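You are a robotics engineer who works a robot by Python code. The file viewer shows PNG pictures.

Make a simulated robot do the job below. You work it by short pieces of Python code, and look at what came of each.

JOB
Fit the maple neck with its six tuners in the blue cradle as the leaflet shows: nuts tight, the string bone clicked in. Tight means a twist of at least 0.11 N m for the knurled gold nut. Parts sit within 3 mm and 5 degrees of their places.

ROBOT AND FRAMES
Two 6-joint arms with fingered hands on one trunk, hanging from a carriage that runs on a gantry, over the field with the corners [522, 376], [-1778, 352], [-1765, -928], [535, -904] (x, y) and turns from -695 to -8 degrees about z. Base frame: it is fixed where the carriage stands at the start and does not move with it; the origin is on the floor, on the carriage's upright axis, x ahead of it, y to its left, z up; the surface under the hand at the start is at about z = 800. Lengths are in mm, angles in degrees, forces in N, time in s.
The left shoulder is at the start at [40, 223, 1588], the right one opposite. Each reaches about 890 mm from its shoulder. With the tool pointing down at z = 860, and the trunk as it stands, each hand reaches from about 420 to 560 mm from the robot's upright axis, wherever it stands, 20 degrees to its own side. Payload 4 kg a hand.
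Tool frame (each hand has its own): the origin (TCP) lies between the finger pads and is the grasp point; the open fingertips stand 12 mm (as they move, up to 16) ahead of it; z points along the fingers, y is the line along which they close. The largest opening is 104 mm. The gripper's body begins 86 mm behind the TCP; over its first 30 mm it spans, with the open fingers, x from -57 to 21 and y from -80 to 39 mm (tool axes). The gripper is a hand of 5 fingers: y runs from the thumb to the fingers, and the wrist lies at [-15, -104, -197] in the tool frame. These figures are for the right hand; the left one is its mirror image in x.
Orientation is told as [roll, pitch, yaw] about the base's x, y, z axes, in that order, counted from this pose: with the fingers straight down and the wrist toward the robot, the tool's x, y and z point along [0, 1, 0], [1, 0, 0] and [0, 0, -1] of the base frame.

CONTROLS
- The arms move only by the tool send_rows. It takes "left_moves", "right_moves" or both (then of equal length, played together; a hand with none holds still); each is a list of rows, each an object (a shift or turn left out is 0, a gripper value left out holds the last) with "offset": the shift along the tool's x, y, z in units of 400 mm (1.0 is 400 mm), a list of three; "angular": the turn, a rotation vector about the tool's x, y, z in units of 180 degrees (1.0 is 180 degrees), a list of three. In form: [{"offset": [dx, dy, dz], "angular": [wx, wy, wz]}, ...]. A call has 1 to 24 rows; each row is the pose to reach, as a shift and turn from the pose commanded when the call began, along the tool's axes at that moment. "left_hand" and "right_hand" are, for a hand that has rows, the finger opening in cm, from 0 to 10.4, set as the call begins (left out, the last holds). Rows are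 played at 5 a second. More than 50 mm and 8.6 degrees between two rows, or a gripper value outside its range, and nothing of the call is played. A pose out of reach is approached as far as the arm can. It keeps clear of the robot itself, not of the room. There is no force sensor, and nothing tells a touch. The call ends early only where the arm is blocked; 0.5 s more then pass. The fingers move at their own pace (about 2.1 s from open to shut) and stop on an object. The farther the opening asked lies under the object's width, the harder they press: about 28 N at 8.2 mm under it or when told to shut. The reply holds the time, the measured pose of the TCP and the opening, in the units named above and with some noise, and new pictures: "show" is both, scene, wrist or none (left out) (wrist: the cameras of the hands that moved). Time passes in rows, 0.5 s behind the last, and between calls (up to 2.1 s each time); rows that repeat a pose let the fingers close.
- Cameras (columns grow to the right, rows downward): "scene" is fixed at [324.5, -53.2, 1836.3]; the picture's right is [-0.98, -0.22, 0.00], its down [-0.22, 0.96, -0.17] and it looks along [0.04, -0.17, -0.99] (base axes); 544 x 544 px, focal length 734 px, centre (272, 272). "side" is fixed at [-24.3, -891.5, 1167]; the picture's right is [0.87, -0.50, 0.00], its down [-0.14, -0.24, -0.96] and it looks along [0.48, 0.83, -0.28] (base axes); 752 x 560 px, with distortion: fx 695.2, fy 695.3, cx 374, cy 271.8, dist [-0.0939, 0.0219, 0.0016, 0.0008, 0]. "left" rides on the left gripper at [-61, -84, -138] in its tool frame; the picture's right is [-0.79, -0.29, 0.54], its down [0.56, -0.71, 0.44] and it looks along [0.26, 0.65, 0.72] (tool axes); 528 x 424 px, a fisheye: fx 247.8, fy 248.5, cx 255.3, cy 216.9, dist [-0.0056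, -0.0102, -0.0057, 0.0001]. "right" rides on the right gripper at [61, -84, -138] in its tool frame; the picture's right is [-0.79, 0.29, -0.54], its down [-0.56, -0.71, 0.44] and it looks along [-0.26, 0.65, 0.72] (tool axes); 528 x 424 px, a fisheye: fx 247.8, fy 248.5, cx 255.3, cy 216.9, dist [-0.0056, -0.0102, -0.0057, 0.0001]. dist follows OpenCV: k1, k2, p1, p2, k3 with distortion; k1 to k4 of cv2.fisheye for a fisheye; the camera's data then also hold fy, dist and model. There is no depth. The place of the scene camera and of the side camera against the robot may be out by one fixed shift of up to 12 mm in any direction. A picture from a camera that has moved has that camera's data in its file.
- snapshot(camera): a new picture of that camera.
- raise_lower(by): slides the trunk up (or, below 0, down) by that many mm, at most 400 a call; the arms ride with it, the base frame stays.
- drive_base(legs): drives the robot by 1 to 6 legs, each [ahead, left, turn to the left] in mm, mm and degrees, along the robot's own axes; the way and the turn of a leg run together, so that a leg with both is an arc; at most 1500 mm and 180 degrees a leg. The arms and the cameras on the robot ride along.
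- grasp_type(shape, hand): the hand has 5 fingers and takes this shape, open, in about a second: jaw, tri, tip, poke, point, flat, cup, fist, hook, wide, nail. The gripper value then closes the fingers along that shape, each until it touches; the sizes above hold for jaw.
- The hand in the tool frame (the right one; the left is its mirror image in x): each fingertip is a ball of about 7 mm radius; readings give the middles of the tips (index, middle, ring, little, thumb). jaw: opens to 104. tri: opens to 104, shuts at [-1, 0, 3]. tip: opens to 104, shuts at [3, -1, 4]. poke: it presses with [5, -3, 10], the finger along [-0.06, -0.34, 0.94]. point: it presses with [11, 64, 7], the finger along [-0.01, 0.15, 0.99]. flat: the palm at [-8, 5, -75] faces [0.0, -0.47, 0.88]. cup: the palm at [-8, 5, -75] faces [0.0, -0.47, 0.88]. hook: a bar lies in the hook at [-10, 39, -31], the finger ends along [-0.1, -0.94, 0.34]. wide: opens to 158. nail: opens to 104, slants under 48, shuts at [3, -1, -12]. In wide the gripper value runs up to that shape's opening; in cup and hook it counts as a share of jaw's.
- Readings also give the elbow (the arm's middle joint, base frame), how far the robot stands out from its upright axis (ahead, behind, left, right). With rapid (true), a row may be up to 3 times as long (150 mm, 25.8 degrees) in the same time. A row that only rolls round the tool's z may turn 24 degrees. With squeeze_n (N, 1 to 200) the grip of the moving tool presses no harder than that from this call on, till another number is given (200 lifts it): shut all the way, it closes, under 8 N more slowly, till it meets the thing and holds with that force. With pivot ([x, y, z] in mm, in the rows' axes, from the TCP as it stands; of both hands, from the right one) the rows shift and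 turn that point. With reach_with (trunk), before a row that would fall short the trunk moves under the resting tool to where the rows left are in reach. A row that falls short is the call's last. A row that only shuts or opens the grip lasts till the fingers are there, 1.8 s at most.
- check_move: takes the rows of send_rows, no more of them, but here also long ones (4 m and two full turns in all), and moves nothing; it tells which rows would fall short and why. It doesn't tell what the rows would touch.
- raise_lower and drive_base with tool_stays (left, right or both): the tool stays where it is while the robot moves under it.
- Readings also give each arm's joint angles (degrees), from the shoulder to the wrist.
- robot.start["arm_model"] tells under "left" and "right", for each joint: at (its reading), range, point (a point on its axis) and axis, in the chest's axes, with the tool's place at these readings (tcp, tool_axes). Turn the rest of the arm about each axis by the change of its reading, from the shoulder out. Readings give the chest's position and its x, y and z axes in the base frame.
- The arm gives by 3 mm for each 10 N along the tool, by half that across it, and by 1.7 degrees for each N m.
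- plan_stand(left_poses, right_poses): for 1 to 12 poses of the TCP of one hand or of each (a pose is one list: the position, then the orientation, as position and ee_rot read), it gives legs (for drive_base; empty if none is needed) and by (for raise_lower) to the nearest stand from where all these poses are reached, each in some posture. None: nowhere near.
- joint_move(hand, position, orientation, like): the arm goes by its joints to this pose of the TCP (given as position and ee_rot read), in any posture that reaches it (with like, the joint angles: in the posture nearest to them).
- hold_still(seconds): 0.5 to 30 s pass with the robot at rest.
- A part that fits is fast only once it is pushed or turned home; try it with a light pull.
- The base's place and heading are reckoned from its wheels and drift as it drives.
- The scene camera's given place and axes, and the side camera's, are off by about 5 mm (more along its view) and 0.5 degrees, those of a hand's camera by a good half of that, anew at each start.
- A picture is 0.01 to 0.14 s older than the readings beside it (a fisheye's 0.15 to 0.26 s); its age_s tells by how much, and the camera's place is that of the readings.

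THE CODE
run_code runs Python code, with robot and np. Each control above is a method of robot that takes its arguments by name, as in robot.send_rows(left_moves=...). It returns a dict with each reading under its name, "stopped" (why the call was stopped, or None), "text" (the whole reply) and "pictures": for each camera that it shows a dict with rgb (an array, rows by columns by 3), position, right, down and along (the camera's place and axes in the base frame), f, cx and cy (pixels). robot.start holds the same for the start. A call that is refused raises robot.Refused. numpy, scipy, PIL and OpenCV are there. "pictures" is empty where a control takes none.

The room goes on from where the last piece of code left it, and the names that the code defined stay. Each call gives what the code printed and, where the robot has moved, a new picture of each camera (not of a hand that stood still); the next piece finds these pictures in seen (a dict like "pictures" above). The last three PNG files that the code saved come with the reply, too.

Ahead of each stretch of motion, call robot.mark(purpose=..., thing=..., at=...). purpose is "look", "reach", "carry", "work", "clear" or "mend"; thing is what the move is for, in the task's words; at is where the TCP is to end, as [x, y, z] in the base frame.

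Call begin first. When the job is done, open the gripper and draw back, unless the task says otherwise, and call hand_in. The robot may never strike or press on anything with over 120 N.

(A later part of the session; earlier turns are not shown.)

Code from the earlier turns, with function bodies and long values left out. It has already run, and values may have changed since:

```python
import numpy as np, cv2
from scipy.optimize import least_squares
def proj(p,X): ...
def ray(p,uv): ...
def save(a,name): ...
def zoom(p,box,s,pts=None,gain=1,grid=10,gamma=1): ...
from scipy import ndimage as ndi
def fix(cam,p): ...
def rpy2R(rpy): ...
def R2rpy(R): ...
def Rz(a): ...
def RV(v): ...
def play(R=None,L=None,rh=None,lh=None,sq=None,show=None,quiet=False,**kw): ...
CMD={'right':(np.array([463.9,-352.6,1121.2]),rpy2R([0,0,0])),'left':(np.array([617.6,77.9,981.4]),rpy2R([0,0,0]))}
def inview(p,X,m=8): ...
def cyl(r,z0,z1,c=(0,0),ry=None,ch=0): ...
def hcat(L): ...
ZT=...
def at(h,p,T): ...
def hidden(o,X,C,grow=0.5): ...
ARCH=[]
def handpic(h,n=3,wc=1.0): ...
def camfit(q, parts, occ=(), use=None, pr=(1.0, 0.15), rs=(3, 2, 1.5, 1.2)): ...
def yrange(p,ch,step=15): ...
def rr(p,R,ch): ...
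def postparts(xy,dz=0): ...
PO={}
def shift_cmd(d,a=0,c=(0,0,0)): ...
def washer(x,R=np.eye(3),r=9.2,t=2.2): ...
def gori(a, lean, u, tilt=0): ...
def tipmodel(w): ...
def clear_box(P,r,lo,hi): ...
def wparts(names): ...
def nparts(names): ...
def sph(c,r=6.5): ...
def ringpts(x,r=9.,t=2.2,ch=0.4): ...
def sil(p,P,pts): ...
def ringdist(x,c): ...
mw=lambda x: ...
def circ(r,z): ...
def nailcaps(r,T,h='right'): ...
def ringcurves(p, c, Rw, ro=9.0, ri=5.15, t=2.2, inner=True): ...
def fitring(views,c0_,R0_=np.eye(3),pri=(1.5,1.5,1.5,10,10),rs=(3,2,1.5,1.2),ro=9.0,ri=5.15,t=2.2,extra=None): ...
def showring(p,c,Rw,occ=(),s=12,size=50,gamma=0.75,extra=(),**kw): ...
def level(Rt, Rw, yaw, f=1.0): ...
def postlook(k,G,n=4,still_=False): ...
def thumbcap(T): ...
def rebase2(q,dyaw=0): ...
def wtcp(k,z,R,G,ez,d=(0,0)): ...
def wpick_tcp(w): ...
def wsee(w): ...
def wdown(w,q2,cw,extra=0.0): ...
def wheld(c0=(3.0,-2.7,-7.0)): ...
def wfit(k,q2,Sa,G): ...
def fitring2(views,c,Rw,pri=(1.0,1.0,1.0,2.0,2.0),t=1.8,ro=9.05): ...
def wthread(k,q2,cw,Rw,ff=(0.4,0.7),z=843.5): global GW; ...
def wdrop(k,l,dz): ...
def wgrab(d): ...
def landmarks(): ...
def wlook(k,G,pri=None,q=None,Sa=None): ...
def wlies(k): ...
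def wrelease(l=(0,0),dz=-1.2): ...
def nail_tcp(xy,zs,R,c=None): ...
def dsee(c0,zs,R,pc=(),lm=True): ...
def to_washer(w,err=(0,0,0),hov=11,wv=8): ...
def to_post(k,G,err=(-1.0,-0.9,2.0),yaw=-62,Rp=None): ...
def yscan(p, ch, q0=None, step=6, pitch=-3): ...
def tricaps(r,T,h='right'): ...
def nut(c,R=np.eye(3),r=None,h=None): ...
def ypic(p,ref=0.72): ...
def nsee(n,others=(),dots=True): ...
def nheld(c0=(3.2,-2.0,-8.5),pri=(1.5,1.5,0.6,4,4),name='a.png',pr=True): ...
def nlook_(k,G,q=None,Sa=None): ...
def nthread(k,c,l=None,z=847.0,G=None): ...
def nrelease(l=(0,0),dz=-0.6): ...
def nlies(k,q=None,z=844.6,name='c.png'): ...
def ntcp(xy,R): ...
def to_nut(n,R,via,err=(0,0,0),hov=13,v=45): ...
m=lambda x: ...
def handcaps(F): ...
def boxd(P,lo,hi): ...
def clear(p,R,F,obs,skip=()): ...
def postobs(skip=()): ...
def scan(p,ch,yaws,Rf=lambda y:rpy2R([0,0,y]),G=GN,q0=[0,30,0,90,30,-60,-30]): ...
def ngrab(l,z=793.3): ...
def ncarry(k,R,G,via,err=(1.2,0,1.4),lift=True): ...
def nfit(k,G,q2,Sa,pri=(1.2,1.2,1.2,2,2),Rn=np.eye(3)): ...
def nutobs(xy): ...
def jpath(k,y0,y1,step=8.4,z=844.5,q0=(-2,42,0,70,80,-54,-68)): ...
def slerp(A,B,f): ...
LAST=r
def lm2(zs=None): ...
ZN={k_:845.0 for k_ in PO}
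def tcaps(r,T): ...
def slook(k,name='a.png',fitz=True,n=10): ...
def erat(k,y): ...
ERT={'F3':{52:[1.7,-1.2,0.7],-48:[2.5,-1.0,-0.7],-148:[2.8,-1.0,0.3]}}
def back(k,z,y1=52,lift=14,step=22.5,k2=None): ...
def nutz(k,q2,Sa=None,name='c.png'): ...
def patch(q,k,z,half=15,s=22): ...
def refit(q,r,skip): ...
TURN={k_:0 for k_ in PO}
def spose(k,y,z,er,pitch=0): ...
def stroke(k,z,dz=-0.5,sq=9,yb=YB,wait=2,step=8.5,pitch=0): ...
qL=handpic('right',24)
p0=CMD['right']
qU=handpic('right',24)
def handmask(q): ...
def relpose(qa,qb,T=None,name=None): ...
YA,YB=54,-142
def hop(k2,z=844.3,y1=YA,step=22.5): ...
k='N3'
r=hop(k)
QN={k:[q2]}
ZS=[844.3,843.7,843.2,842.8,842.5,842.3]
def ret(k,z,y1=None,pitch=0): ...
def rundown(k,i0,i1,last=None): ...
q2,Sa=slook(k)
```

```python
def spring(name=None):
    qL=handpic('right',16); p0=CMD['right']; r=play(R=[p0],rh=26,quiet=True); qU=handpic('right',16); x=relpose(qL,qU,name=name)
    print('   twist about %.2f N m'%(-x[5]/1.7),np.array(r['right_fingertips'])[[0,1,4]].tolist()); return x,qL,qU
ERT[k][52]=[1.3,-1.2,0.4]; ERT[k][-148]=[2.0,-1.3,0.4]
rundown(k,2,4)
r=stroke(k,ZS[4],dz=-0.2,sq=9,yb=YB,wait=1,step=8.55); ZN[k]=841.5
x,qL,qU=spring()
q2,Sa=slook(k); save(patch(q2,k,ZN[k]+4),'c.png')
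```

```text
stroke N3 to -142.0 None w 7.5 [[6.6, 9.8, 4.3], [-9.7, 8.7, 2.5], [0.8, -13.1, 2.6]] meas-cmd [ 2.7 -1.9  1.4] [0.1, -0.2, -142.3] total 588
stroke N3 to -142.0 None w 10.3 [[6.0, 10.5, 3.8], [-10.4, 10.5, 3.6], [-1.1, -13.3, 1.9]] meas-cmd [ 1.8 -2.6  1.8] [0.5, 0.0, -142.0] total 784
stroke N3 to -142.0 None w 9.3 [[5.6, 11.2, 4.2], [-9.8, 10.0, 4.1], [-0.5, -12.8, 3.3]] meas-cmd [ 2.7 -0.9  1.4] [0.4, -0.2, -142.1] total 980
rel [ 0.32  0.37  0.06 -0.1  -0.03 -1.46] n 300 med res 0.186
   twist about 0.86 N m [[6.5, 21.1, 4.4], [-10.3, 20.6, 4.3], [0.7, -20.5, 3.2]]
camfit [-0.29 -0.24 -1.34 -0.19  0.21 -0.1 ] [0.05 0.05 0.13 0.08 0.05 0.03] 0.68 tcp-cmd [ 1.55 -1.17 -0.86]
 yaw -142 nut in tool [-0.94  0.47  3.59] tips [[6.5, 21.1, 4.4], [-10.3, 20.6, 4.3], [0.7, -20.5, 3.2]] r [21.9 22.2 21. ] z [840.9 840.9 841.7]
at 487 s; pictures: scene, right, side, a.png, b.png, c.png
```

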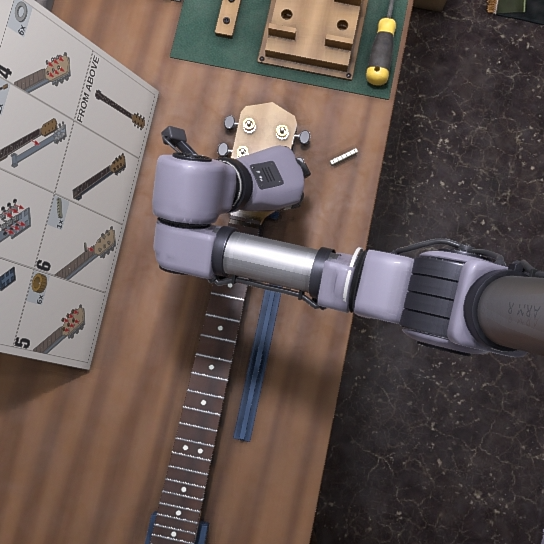

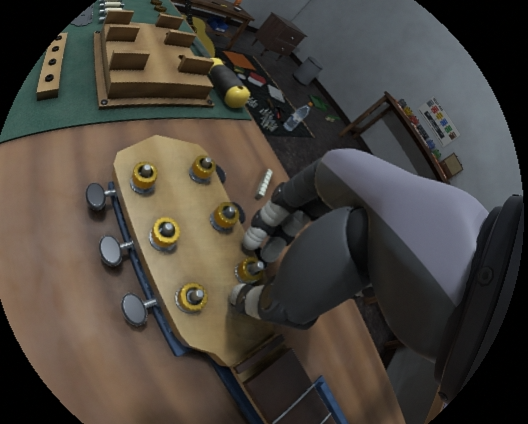

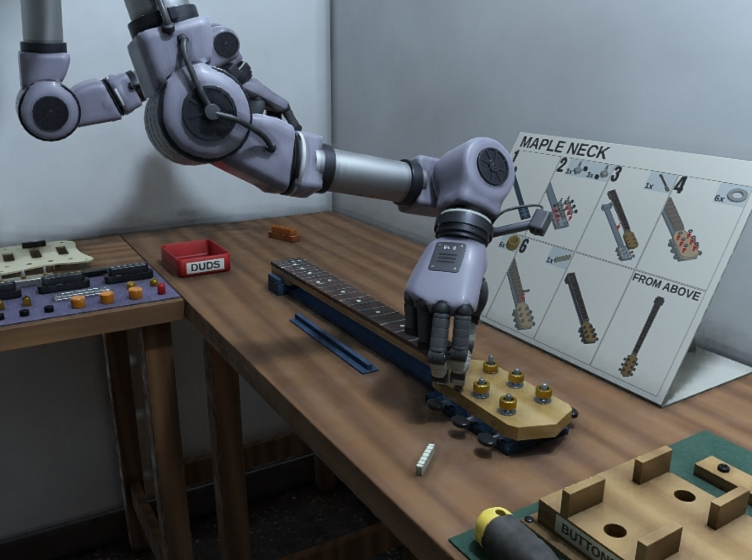

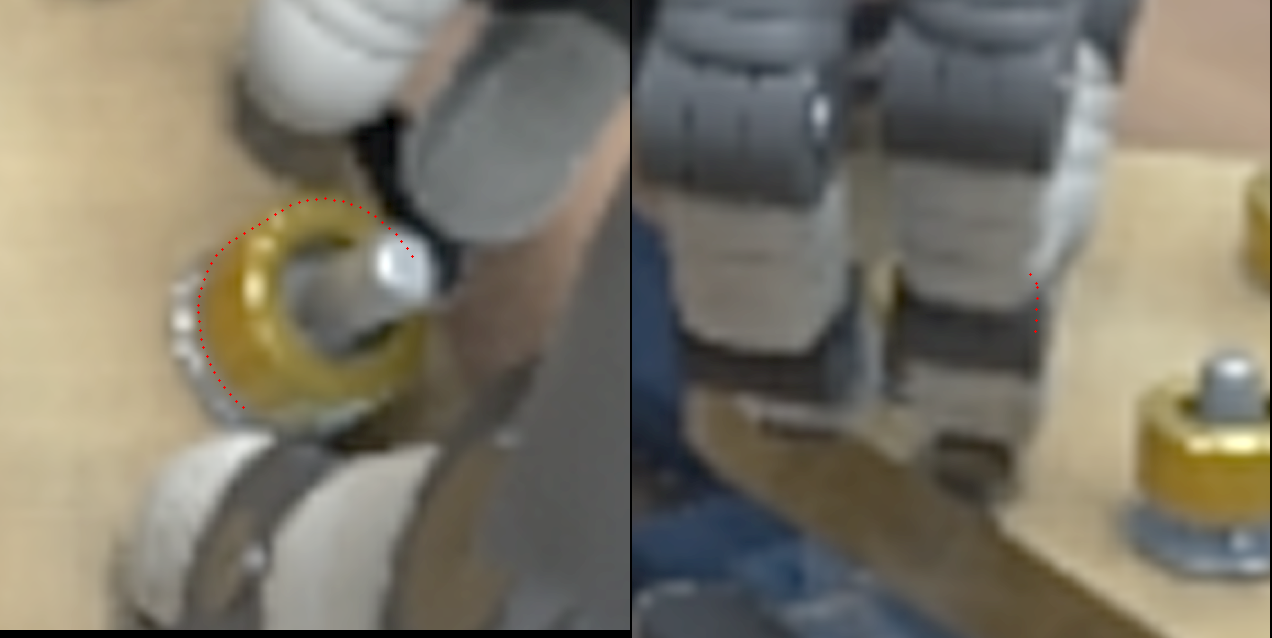

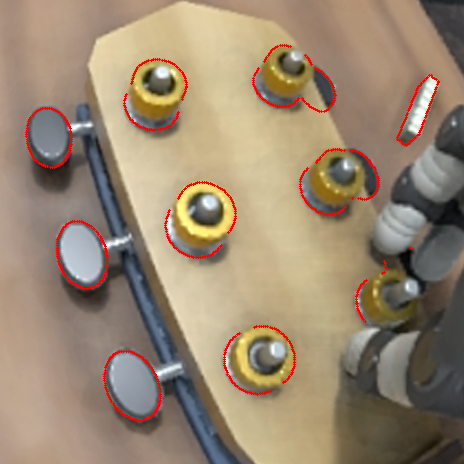

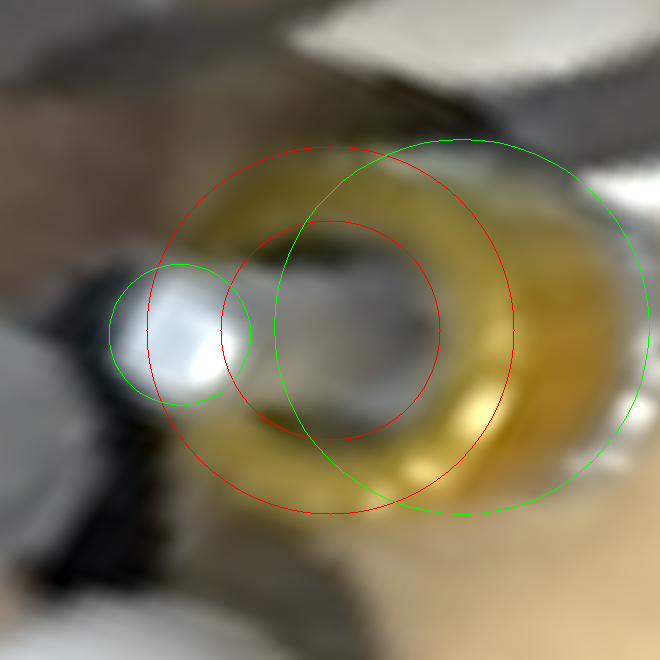

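```python
for i in range(-12,0):
    q=ARCH[i]; raw=q['raw']; al=raw.get('all',[raw])
    print(i,q['T'][0].round(1),np.round(R2rpy(q['T'][1]),1),len(al),[a.get('age_s') for a in al][:8])
print([k_ for k_ in ARCH[-1]['raw'].keys()])
```

```text
-12 [ 444.2 -332.6  846.6] [-0.1  0.1 49.9] 1 [0.188]
-11 [ 444.  -333.5  846.9] [-0.2 -0.  49.9] 1 [0.203]
-10 [ 445.5 -331.4  849.6] [  0.   -0.2 -48.1] 1 [0.18]
-9 [ 445.6 -331.   847. ] [ -0.1  -4.1 -48.1] 1 [0.201]
-8 [ 448.3 -331.8  844.8] [   0.4   -2.9 -137.1] 1 [0.188]
-7 [ 448.3 -331.8  844.8] [   0.4   -2.9 -137.1] 1 [0.188]
-6 [ 446.2 -332.8  843.5] [   0.3   -3.1 -137.2] 1 [0.193]
-5 [ 396.  -332.1  849.1] [-0.3 -0.1 54. ] 1 [0.185]
-4 [ 395.6 -332.8  848.2] [-0.1  0.  53.8] 1 [0.205]
-3 [ 399.2 -333.3  846.5] [   0.2   -0.1 -142.1] 1 [0.199]
-2 [ 399.3 -333.   846.4] [   0.2   -0.1 -142. ] 1 [0.203]
-1 [ 399.3 -333.   846.4] [   0.2   -0.1 -142. ] 1 [0.203]
['position', 'right', 'down', 'along', 'f', 'cx', 'cy', 'fy', 'dist', 'model', 'age_s', 'rgb']
at 487 s; pictures: none, as the robot has not moved
```

```python
print('F3 same piece vs next piece'); relpose(ARCH[-8],ARCH[-7])
print('N3 unloaded, same piece vs now'); qn=handpic('right',16); relpose(ARCH[-3],qn)
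ps=[robot.snapshot(camera='right') for i in range(4)]; print([(p['pictures']['right']['age_s'],p.get('clock')) for p in ps]); print(ps[0]['text'][:600])
```

```text
F3 same piece vs next piece
rel [-0. -0. -0. -0. -0. -0.] n 282 med res 0.010
N3 unloaded, same piece vs now
rel [-0.  0. -0. -0.  0. -0.] n 300 med res 0.007
[(0.203, None), (0.203, None), (0.203, None), (0.203, None)]
taken
at 487 s; pictures: none, as the robot has not moved
```

```python
def tstroke(k,z=842.0,sq=12.5,yb=YB,pitch=-2.5,hold=2,step=8.5):
    p0,R=CMD['right']; ya=R2rpy(R)[2]; n=min(int(np.ceil((ya-yb)/step-1e-6)),23-hold); yb=max(yb,ya-n*step)
    P=[spose(k,ya,z,erat(k,ya),pitch)]+[spose(k,ya+(yb-ya)*f,z,erat(k,ya+(yb-ya)*f),pitch) for f in np.linspace(0,1,n+1)[1:]]; P+=[P[-1]]*hold
    r=play(R=P,rh=0,sq=sq,quiet=True); TURN[k]+=ya-yb; F=np.array(r['right_fingertips'])
    print('tighten',k,'to %.1f'%yb,r['stopped'],'w',r['right_gripper_width'],F[[0,1,4]].tolist(),'meas-cmd',(np.array(r['right_position'])-CMD['right'][0]).round(1),r['right_ee_rot'],'total %.0f'%TURN[k]); return r
ret(k,842.2,y1=44,pitch=-2.5)
r=tstroke(k,842.0); ZN[k]=841.0
q2,Sa=slook(k)
```

```text
tighten N3 to -134.5 None w 10.9 [[5.9, 9.6, 2.7], [-9.8, 8.9, 3.1], [-1.2, -11.7, 1.9]] meas-cmd [ 2.  -2.2  1.5] [0.3, -2.8, -134.7] total 1158
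camfit [ 0.1  -0.06 -0.73 -0.3   0.31 -0.31] [0.06 0.06 0.14 0.08 0.06 0.04] 0.68 tcp-cmd [ 2.22 -1.66 -0.09]
 yaw -135 nut in tool [-1.72  0.57  4.6 ] tips [[5.9, 9.6, 2.7], [-9.8, 8.9, 3.1], [-1.2, -11.7, 1.9]] r [11.7 11.5 12.4] z [843.4 842.9 843. ]
at 495 s; pictures: scene, right, side, a.png, b.png
```

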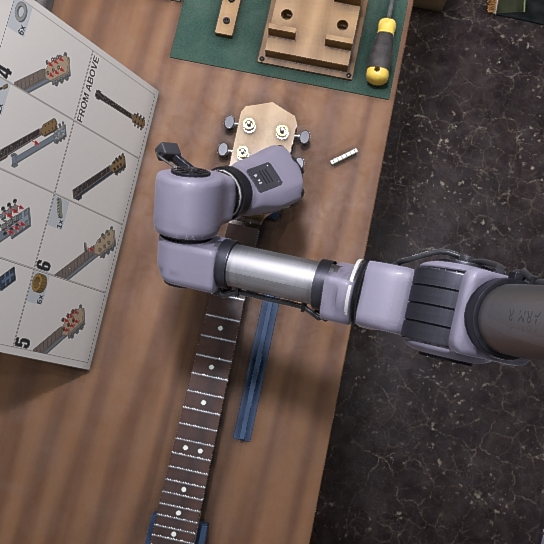

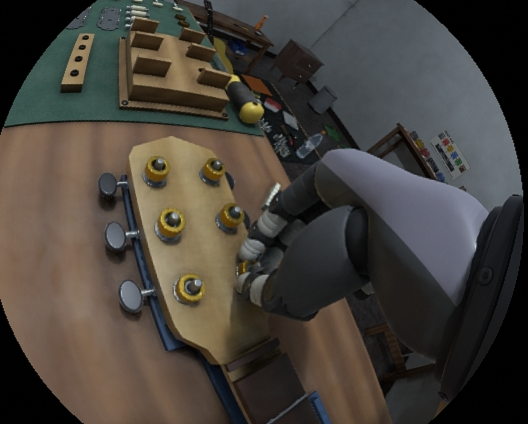

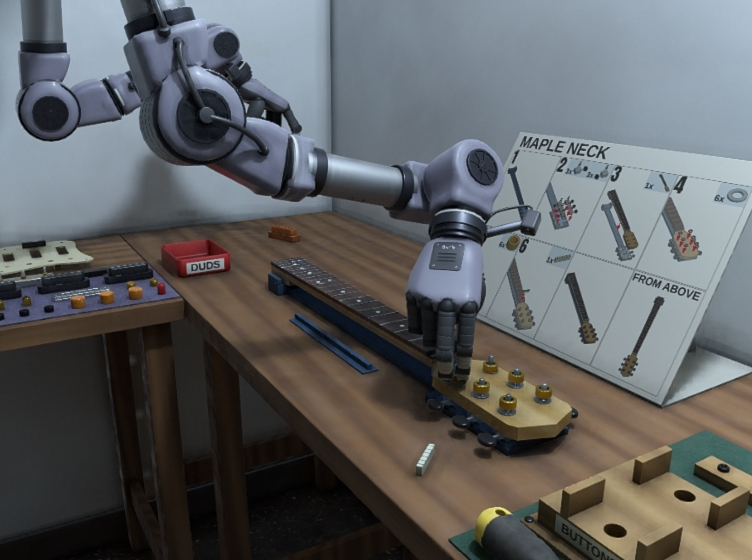

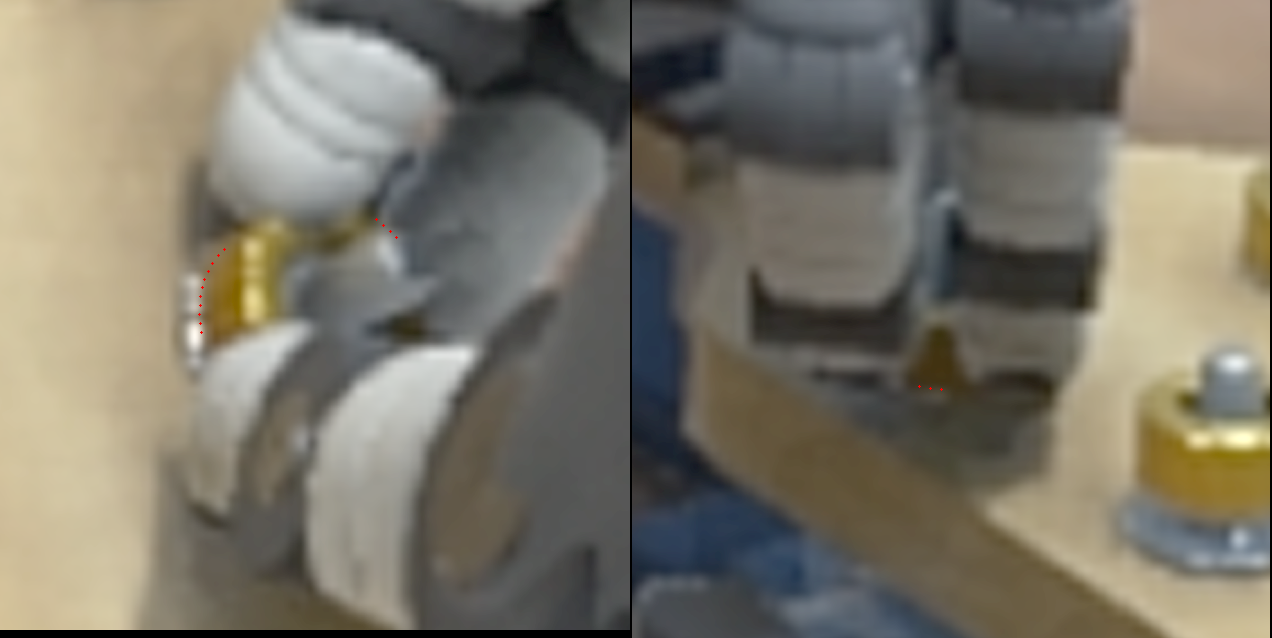

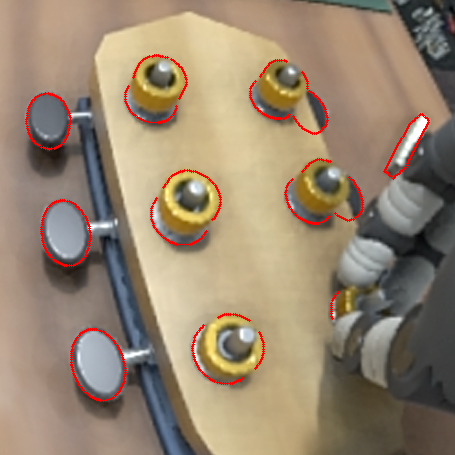

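```python
def spring(name=None):
    qL=handpic('right',12); p0=CMD['right']; r=play(R=[p0],rh=26,quiet=True); qU=handpic('right',12); x=relpose(qL,qU,name=name)
    print('   twist about %.2f N m'%(-x[5]/1.7),np.array(r['right_fingertips'])[[0,1,4]].tolist(),r['clock'],r['right_ee_rot']); return x,qL,qU
x,qL,qU=spring('a.png')
q2,Sa=slook(k,name='b2.png'); QN[k].append(q2); save(patch(q2,k,845.0),'c.png')
```

```text
rel [ 0.24 -0.2  -0.11  0.17 -0.16  0.22] n 300 med res 0.133
   twist about -0.13 N m [[7.4, 19.9, 3.4], [-10.0, 20.3, 3.0], [0.3, -22.0, 2.5]] 497.0 [0.4, -2.6, -134.6]
camfit [ 0.06 -0.38 -1.33 -0.33  0.22 -0.2 ] [0.06 0.06 0.14 0.08 0.06 0.04] 0.69 tcp-cmd [ 2.36 -1.9  -0.57]
 yaw -135 nut in tool [-2.    0.53  4.11] tips [[7.4, 19.9, 3.4], [-10.0, 20.3, 3.0], [0.3, -22.0, 2.5]] r [21.5 21.3 22.7] z [842.8 843.1 841.5]
at 497 s; pictures: scene, right, side, b2.png, b.png, c.png
```

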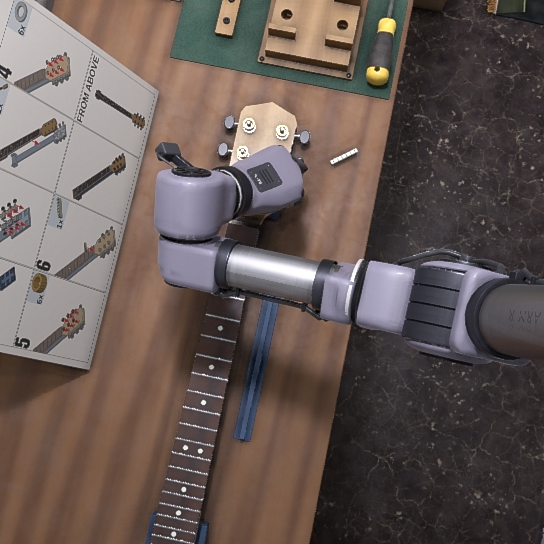

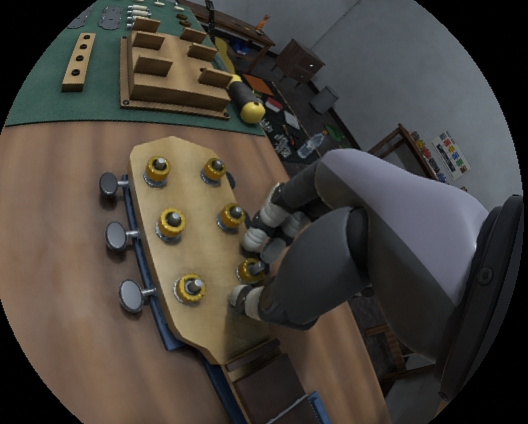

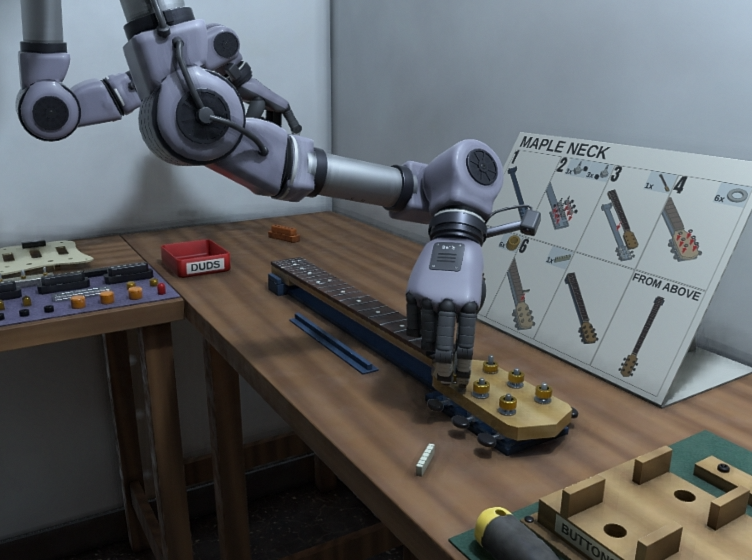

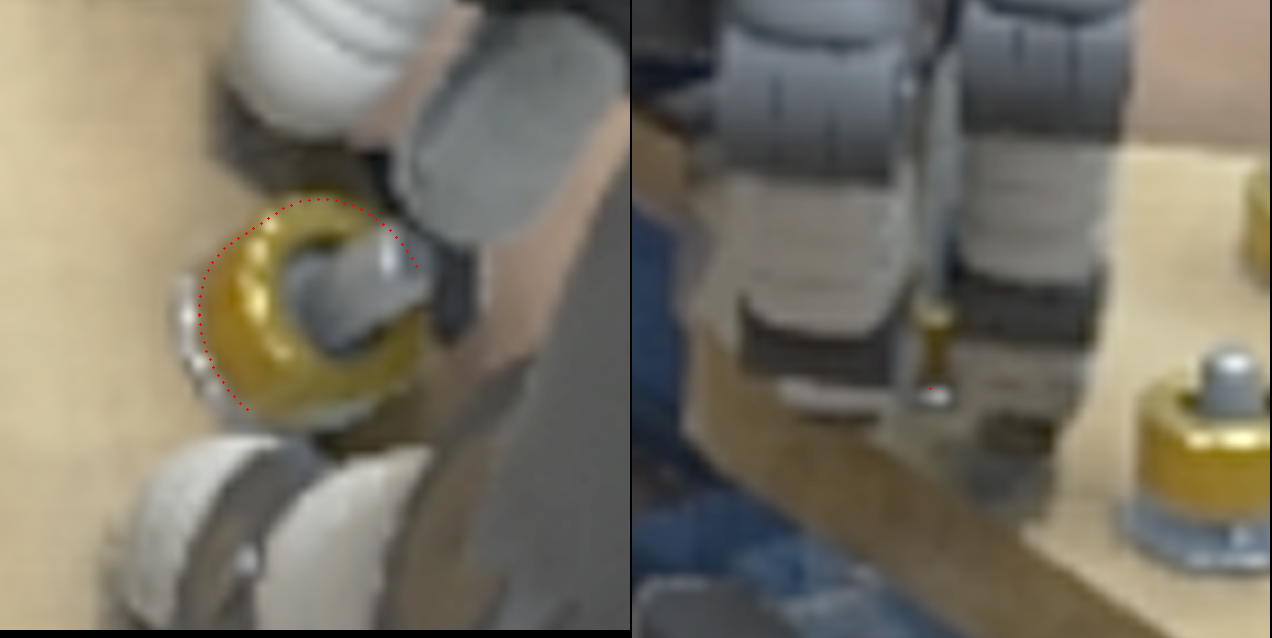

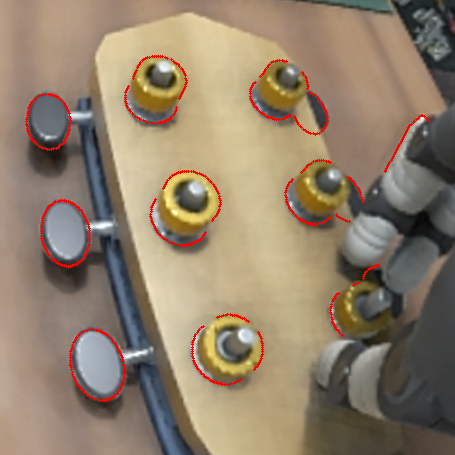

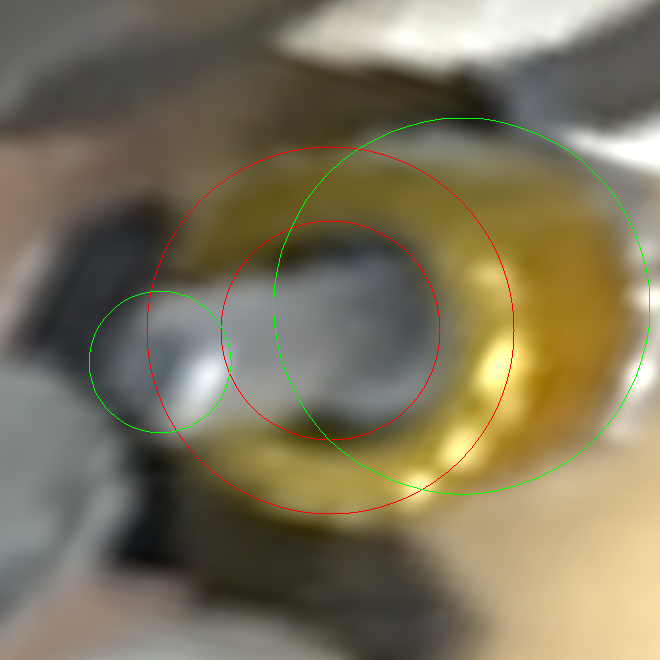

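```python
def polar(q,k,z,r0=6.0,r1=10.0,n=360,c=None):
    c=np.array(PO[k]) if c is None else c
    th=np.radians(np.arange(n)*360/n); rr=np.linspace(r0,r1,17); P=np.stack([c[0]+rr[:,None]*np.cos(th),c[1]+rr[:,None]*np.sin(th),np.full((17,n),z)],-1)
    uv=proj(q,P.reshape(-1,3)).reshape(17,n,2).astype(np.float32)
    return cv2.remap(q['rgb'].astype(np.float32),uv[...,0],uv[...,1],cv2.INTER_LANCZOS4),rr
out=[]
for k_ in ('F3','F2','N2','F1'):
    z=ZN[k_]+3.95; a,rr=polar(q2,k_,z); g=a[...,0]+a[...,1]-a[...,2]
    s=g[(rr>7.2)&(rr<9)].mean(0); F=np.abs(np.fft.rfft(s-s.mean()))/180
    print(k_,F[8:30].round(1))
    out.append(patch(q2,k_,z,half=12,s=15))
save(hcat(out),'a.png')
qz=[a for a in ARCH if abs(a['T'][0][2]-834.9)<0.3 and abs(a['T'][0][0]-449.2)<0.5][-1]
save(hcat([zoom(qz,(165,270,210,315),14),zoom(q2,(165,265,215,315),13)]),'b.png')
```

```text
F3 [2.3 2.4 0.4 3.4 1.2 0.3 2.  2.5 5.4 3.6 3.3 1.7 0.6 1.3 0.9 0.9 1.  1.3 0.9 1.  0.7 0.4]
F2 [1.9 0.7 2.8 0.8 2.1 1.7 2.4 2.9 1.3 3.  3.5 4.2 0.9 1.4 1.8 0.6 0.1 0.4 0.4 0.6 0.1 0.4]
N2 [1.1 2.1 2.6 4.  4.6 4.  4.6 4.4 2.6 1.3 1.4 0.9 2.1 2.  1.3 1.2 0.8 0.7 0.7 0.7 0.4 0.4]
F1 [2.3 0.9 1.6 3.9 3.8 3.9 2.3 3.7 1.9 2.8 1.2 2.  0.4 1.1 0.5 1.6 1.5 1.5 1.  1.1 0.6 0.6]
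at 497 s; pictures: a.png, b.png
```

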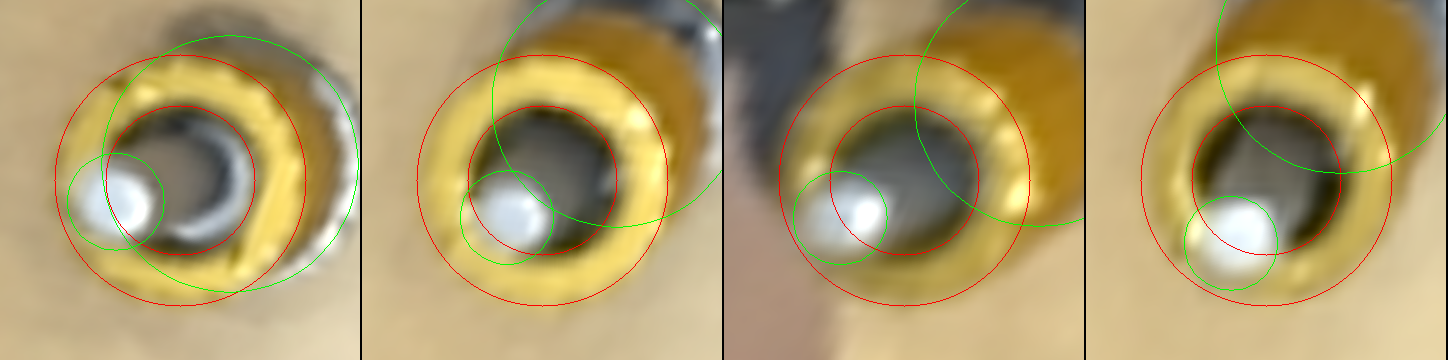

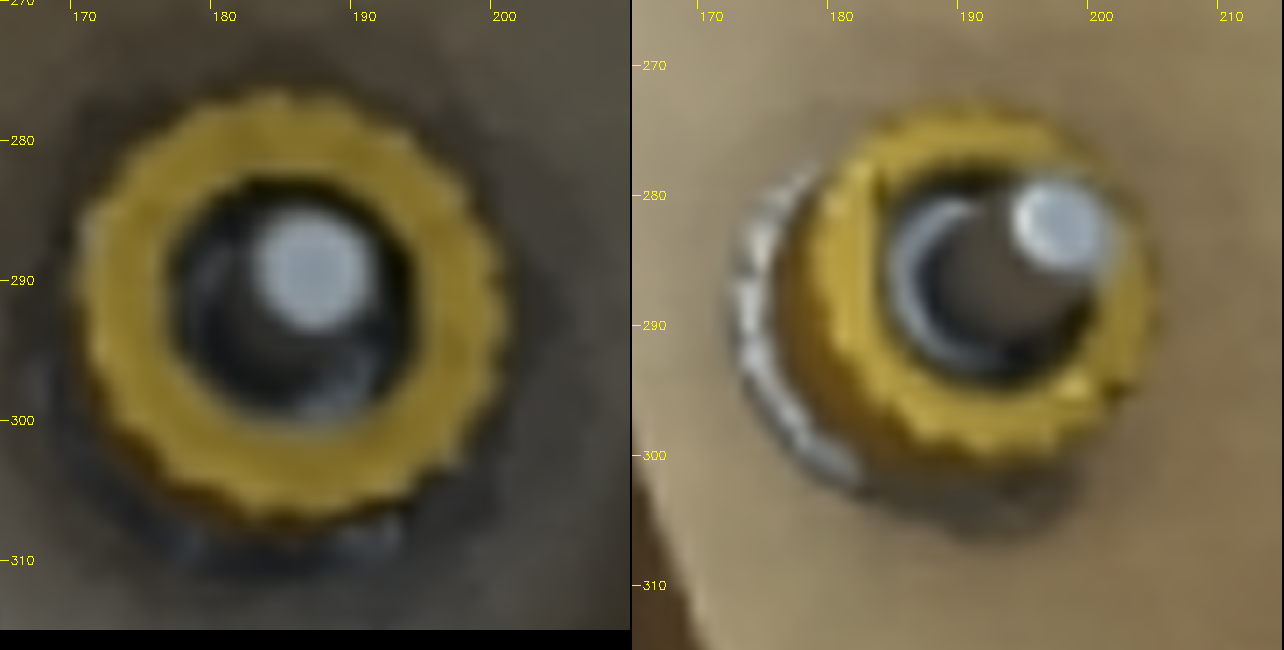

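```python
import io,contextlib
def quiet(f,*a,**kw):
    with contextlib.redirect_stdout(io.StringIO()): return f(*a,**kw)
def regq(q,zn):
    L=landmarks()
    for k_ in PO: L+=[cyl(9.05,835.5,837.5,PO[k_],ch=0.4)]+nut(np.r_[PO[k_],zn[k_]])
    occ=tcaps({'right_fingertips':[[7,20,0],[-10,20,0],[-26,-7,-55],[-42,-9,-62],[0,-24,-4]]},q['T'])
    return quiet(camfit,q,L,occ,pr=(2,0.15),rs=(4,3,2,1.5,1.2)),occ
def teeth(q,k,z,occ,ms):
    a,rr=polar(q,k,z); g=np.log(a[...,0]+a[...,1]-a[...,2]+20); s=g[(rr>7.3)&(rr<8.9)].mean(0)
    th=np.radians(np.arange(360)); P=np.c_[PO[k][0]+9*np.cos(th),PO[k][1]+9*np.sin(th),np.full(360,z)]
    w=(~hidden(q['position'],P,occ+[('c',np.r_[PO[k],z],np.r_[PO[k],852.5],3.3)],grow=1.0))*1.0; w=ndi.gaussian_filter1d(ndi.minimum_filter1d(w,15,mode='wrap'),4,mode='wrap')
    s=s-ndi.gaussian_filter1d(s,11,mode='wrap'); return np.array([(w*s*np.exp(-1j*m*th)).sum()/max(w.sum(),1)*2 for m in ms]),w.mean()
ms=np.arange(10,49); C=[]; idx=[]
for i in range(len(ARCH)-36,len(ARCH)):
    q=ARCH[i]
    if np.linalg.norm(q['T'][0][:2]-[425,-375])>80: continue
    if idx and np.linalg.norm(q['T'][0]-ARCH[idx[-1]]['T'][0])<0.05: continue
    try: qq,occ=regq(q,{k_:845 for k_ in PO})
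    except Exception as e: continue
    if not inview(qq,np.r_[PO['N2'],849],16): continue
    c,w=teeth(qq,'N2',848.9,occ,ms)
    if w>0.5: C.append(c); idx.append(i)
C=np.array(C); print(len(C)); coh=np.abs(C.mean(0))/np.abs(C).mean(0)
print([(int(m),round(float(a),2),round(float(b)*100,1)) for m,a,b in zip(ms,coh,np.abs(C).mean(0))])
m=ms[np.argmax(coh*np.abs(C).mean(0))]; print(m,np.degrees(np.angle(C[:,m-10])).round(),(np.abs(C[:,m-10])*100).round(1))
```

```text
16
[(10, 0.35, 1.1), (11, 0.34, 1.2), (12, 0.15, 1.1), (13, 0.37, 1.2), (14, 0.39, 1.1), (15, 0.44, 1.0), (16, 0.52, 0.9), (17, 0.82, 1.8), (18, 0.87, 1.7), (19, 0.87, 1.0), (20, 0.04, 0.9), (21, 0.63, 0.6), (22, 0.13, 0.5), (23, 0.24, 0.4), (24, 0.41, 0.5), (25, 0.29, 0.4), (26, 0.25, 0.4), (27, 0.58, 0.3), (28, 0.2, 0.3), (29, 0.2, 0.3), (30, 0.39, 0.2), (31, 0.48, 0.2), (32, 0.61, 0.2), (33, 0.03, 0.3), (34, 0.25, 0.2), (35, 0.51, 0.2), (36, 0.26, 0.2), (37, 0.06, 0.2), (38, 0.09, 0.1), (39, 0.68, 0.1), (40, 0.21, 0.1), (41, 0.14, 0.1), (42, 0.15, 0.1), (43, 0.5, 0.1), (44, 0.29, 0.1), (45, 0.28, 0.1), (46, 0.42, 0.0), (47, 0.26, 0.0), (48, 0.38, 0.0)]
17 [ -26.  -41.  -91.  -44.  -75. -116. -130.   -2.  -55.  -74.  -21.  -23.   14.  -21.  -74.  -51.] [1.6 1.1 2.4 2.9 1.7 1.3 1.3 2.  2.9 3.2 2.1 2.6 1.4 0.8 1.  1. ]
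at 497 s; pictures: none, as the robot has not moved
```

```python
def phase(q,k,r=None):
    r=r or q.get('rd') or LAST; c,w=teeth(q,k,ZN[k]+3.9,tcaps(r,q['T']),[17,18,19]); return c,w
QN[k][-1]['rd']=dict(LAST)
def twist(k,z=842.3,sq=14,n=3,step=23.9,hold=5,wait=3):
    p0,R=CMD['right']; _,pit,ya=R2rpy(R); ym=ya-n*step/2; c=spose(k,ym,z,erat(k,ym))[0]
    P=[(c,rpy2R([0,0,ya]))]*wait+[(c,rpy2R([0,0,ya-step*i])) for i in range(1,n+1)]; P+=[P[-1]]*hold
    r=play(R=P,rh=0,sq=sq,quiet=True); TURN[k]+=n*step; F=np.array(r['right_fingertips'])
    print('twist',k,'to %.1f'%(ya-n*step),r['stopped'],'w',r['right_gripper_width'],F[[0,1,4]].tolist(),'meas-cmd',(np.array(r['right_position'])-CMD['right'][0]).round(1),r['right_ee_rot'],r['clock']); return r
def spring(name=None,n=2):
    qL=handpic('right',12); p0=CMD['right']; r=play(R=[p0]*n,rh=26,quiet=True); qU=handpic('right',12); x=relpose(qL,qU,name=name)
    print('   twist about %.2f N m'%(-x[5]/1.7),np.array(r['right_fingertips'])[[0,1,4]].tolist(),r['clock'],r['right_ee_rot']); return x,qL,qU
ret(k,842.4,y1=-63)
r=twist(k)
x,qL,qU=spring()
q2,Sa=slook(k); q2['rd']=dict(LAST); QN[k].append(q2)
for q in QN[k][-2:]: c,w=phase(q,k); print(np.degrees(np.angle(c)).round(),(np.abs(c)*100).round(1),w)
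save(hcat([patch(q,k,845.0) for q in QN[k][-2:]]),'c.png')
```

```text
twist N3 to -134.7 None w 8.2 [[6.2, 8.6, 3.1], [-9.5, 11.0, 4.2], [-1.7, -5.1, -0.8]] meas-cmd [ 2.6 -1.5  2.6] [0.2, -0.2, -135.0] 502.4
rel [-1.11  0.   -3.28  0.05  0.14  0.12] n 300 med res 0.194
   twist about -0.07 N m [[6.7, 20.0, 4.3], [-10.0, 19.9, 3.8], [-0.1, -21.0, 3.4]] 503.9 [0.0, -0.2, -134.7]
camfit [-0.39 -0.14 -1.28 -0.17  0.18 -0.3 ] [0.06 0.06 0.15 0.08 0.06 0.04] 0.71 tcp-cmd [ 1.23 -1.51 -1.1 ]
 yaw -135 nut in tool [-0.21  0.45  4.15] tips [[6.7, 20.0, 4.3], [-10.0, 19.9, 3.8], [-0.1, -21.0, 3.4]] r [20.7 21.8 21.5] z [841.  841.5 841.6]
[ -8.  58. 108.] [3.8 4.6 3.4] 0.4472222222222223
[-110.  178. -149.] [1.7 1.2 2.2] 0.4722222222222222
at 504 s; pictures: scene, right, side, a.png, b.png, c.png
```

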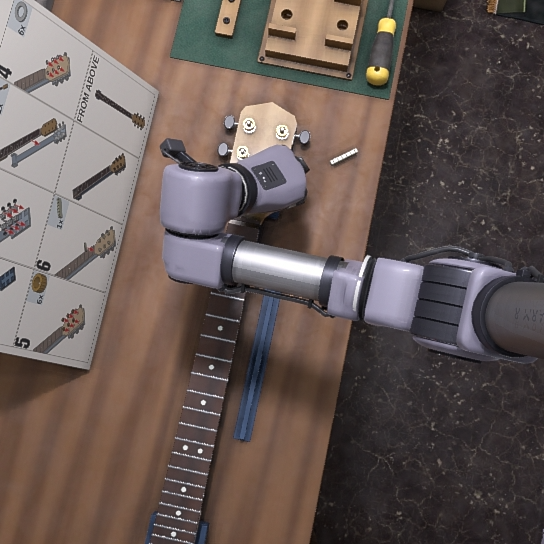

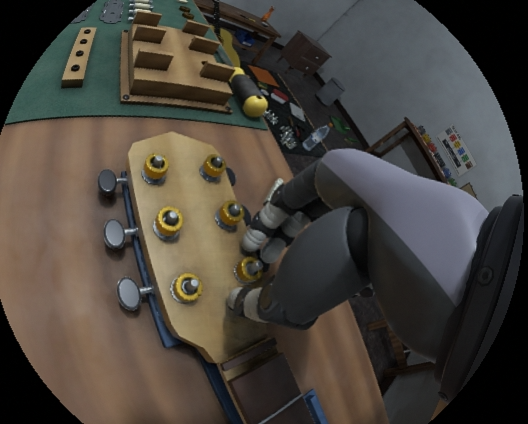

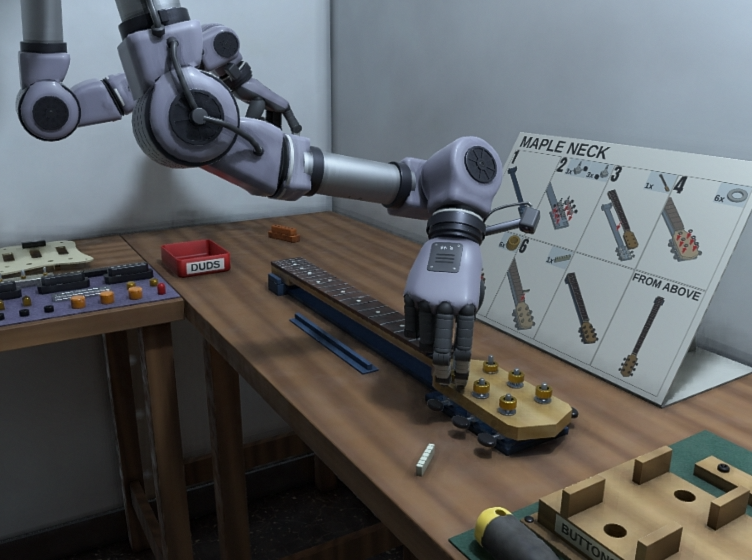

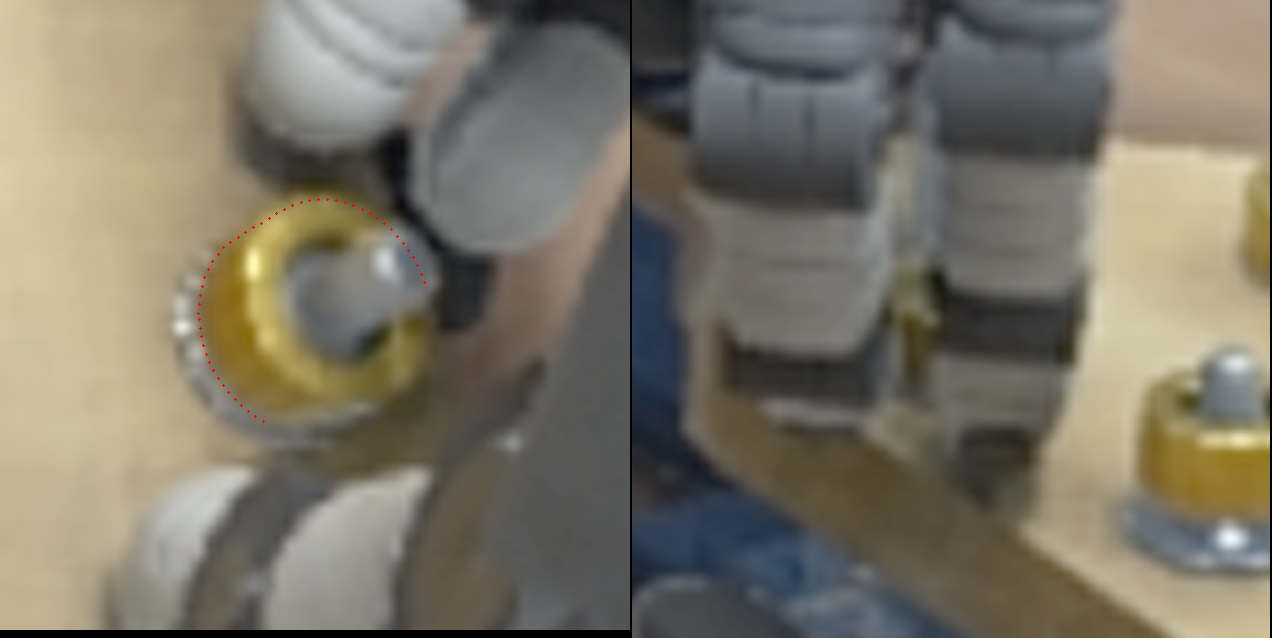

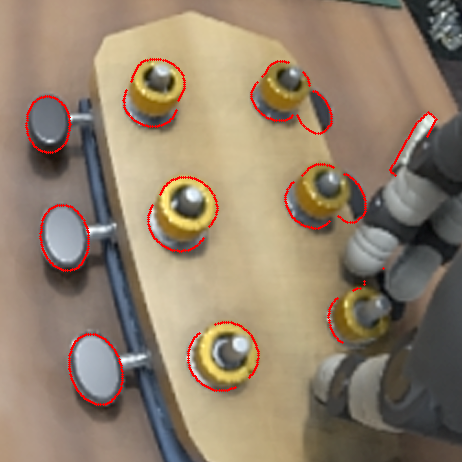

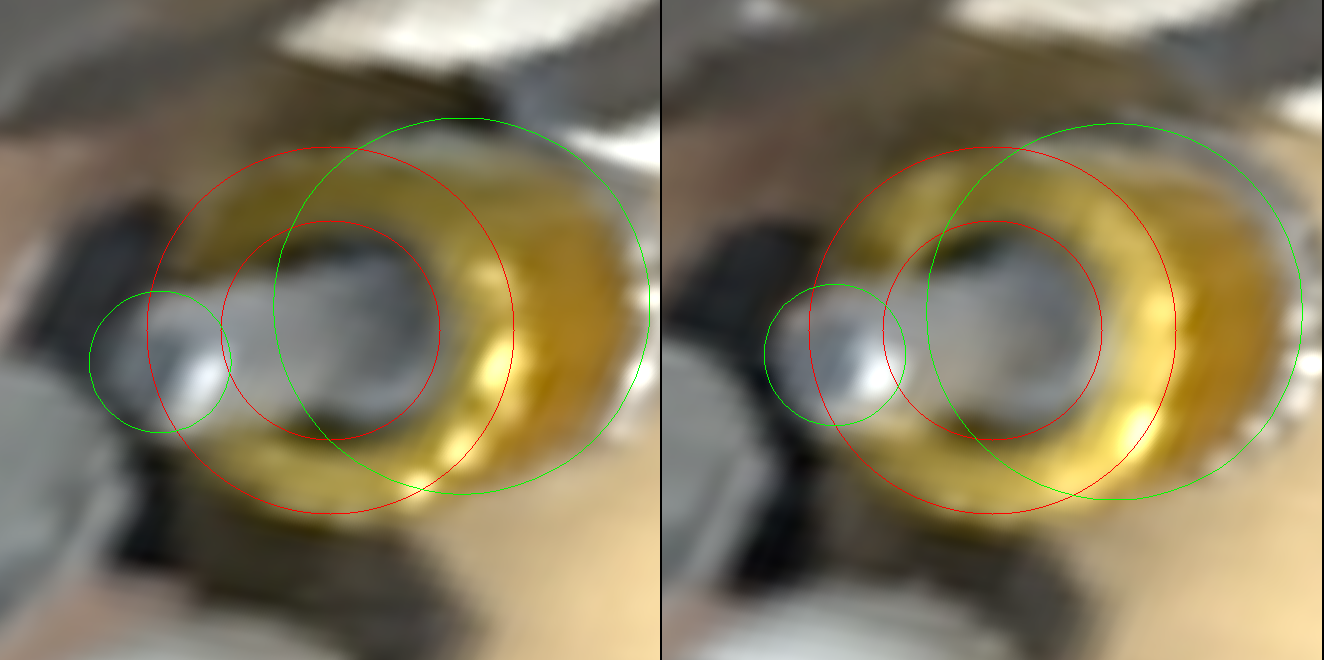

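```python
REF={'N3_12':(ARCH[-6],ARCH[-5]),'N3_fast':(qL,qU)}
for i in range(-8,0): print(i,ARCH[i]['T'][0].round(1),np.round(R2rpy(ARCH[i]['T'][1]),1))
k='N2'; ERT[k]={52:[1.4,-1.3,0.4],-48:[2.0,-1.0,-0.2],-148:[2.0,-1.5,0.0]}
r=hop(k,z=844.8,y1=44); q2,Sa=slook(k,n=16); q2['rd']=dict(LAST); QN[k]=[q2]
save(hcat([zoom(Sa,(435,345,530,405),9,gamma=0.7),patch(q2,k,849)]),'c.png')
```

```text
-8 [ 399.3 -333.   846.4] [   0.2   -0.1 -142. ]
-7 [ 399.7 -333.4  846.3] [   0.2   -2.7 -134.7]
-6 [ 399.7 -333.4  846.3] [   0.2   -2.7 -134.7]
-5 [ 399.9 -333.3  846.4] [   0.3   -2.6 -134.6]
-4 [ 399.9 -333.3  846.4] [   0.3   -2.6 -134.6]
-3 [ 398.9 -332.5  847.9] [   0.1   -0.1 -134.9]
-2 [ 398.9 -332.5  846.4] [   0.    -0.2 -134.7]
-1 [ 398.9 -332.5  846.4] [   0.    -0.2 -134.7]
camfit [ 1.66 -0.92 -2.26 -0.24 -0.16  0.01] [0.12 0.07 0.2  0.12 0.14 0.06] 0.75 tcp-cmd [ 2.32 -2.29 -2.61]
 yaw 44 nut in tool [0.05 0.88 0.83] tips [[6.7, 20.0, 4.3], [-10.0, 19.9, 3.8], [-0.1, -21.0, 3.4]] r [20.2 21.5 21.9] z [841.4 842.1 842.5]
at 507 s; pictures: scene, right, side, a.png, b.png, c.png
```

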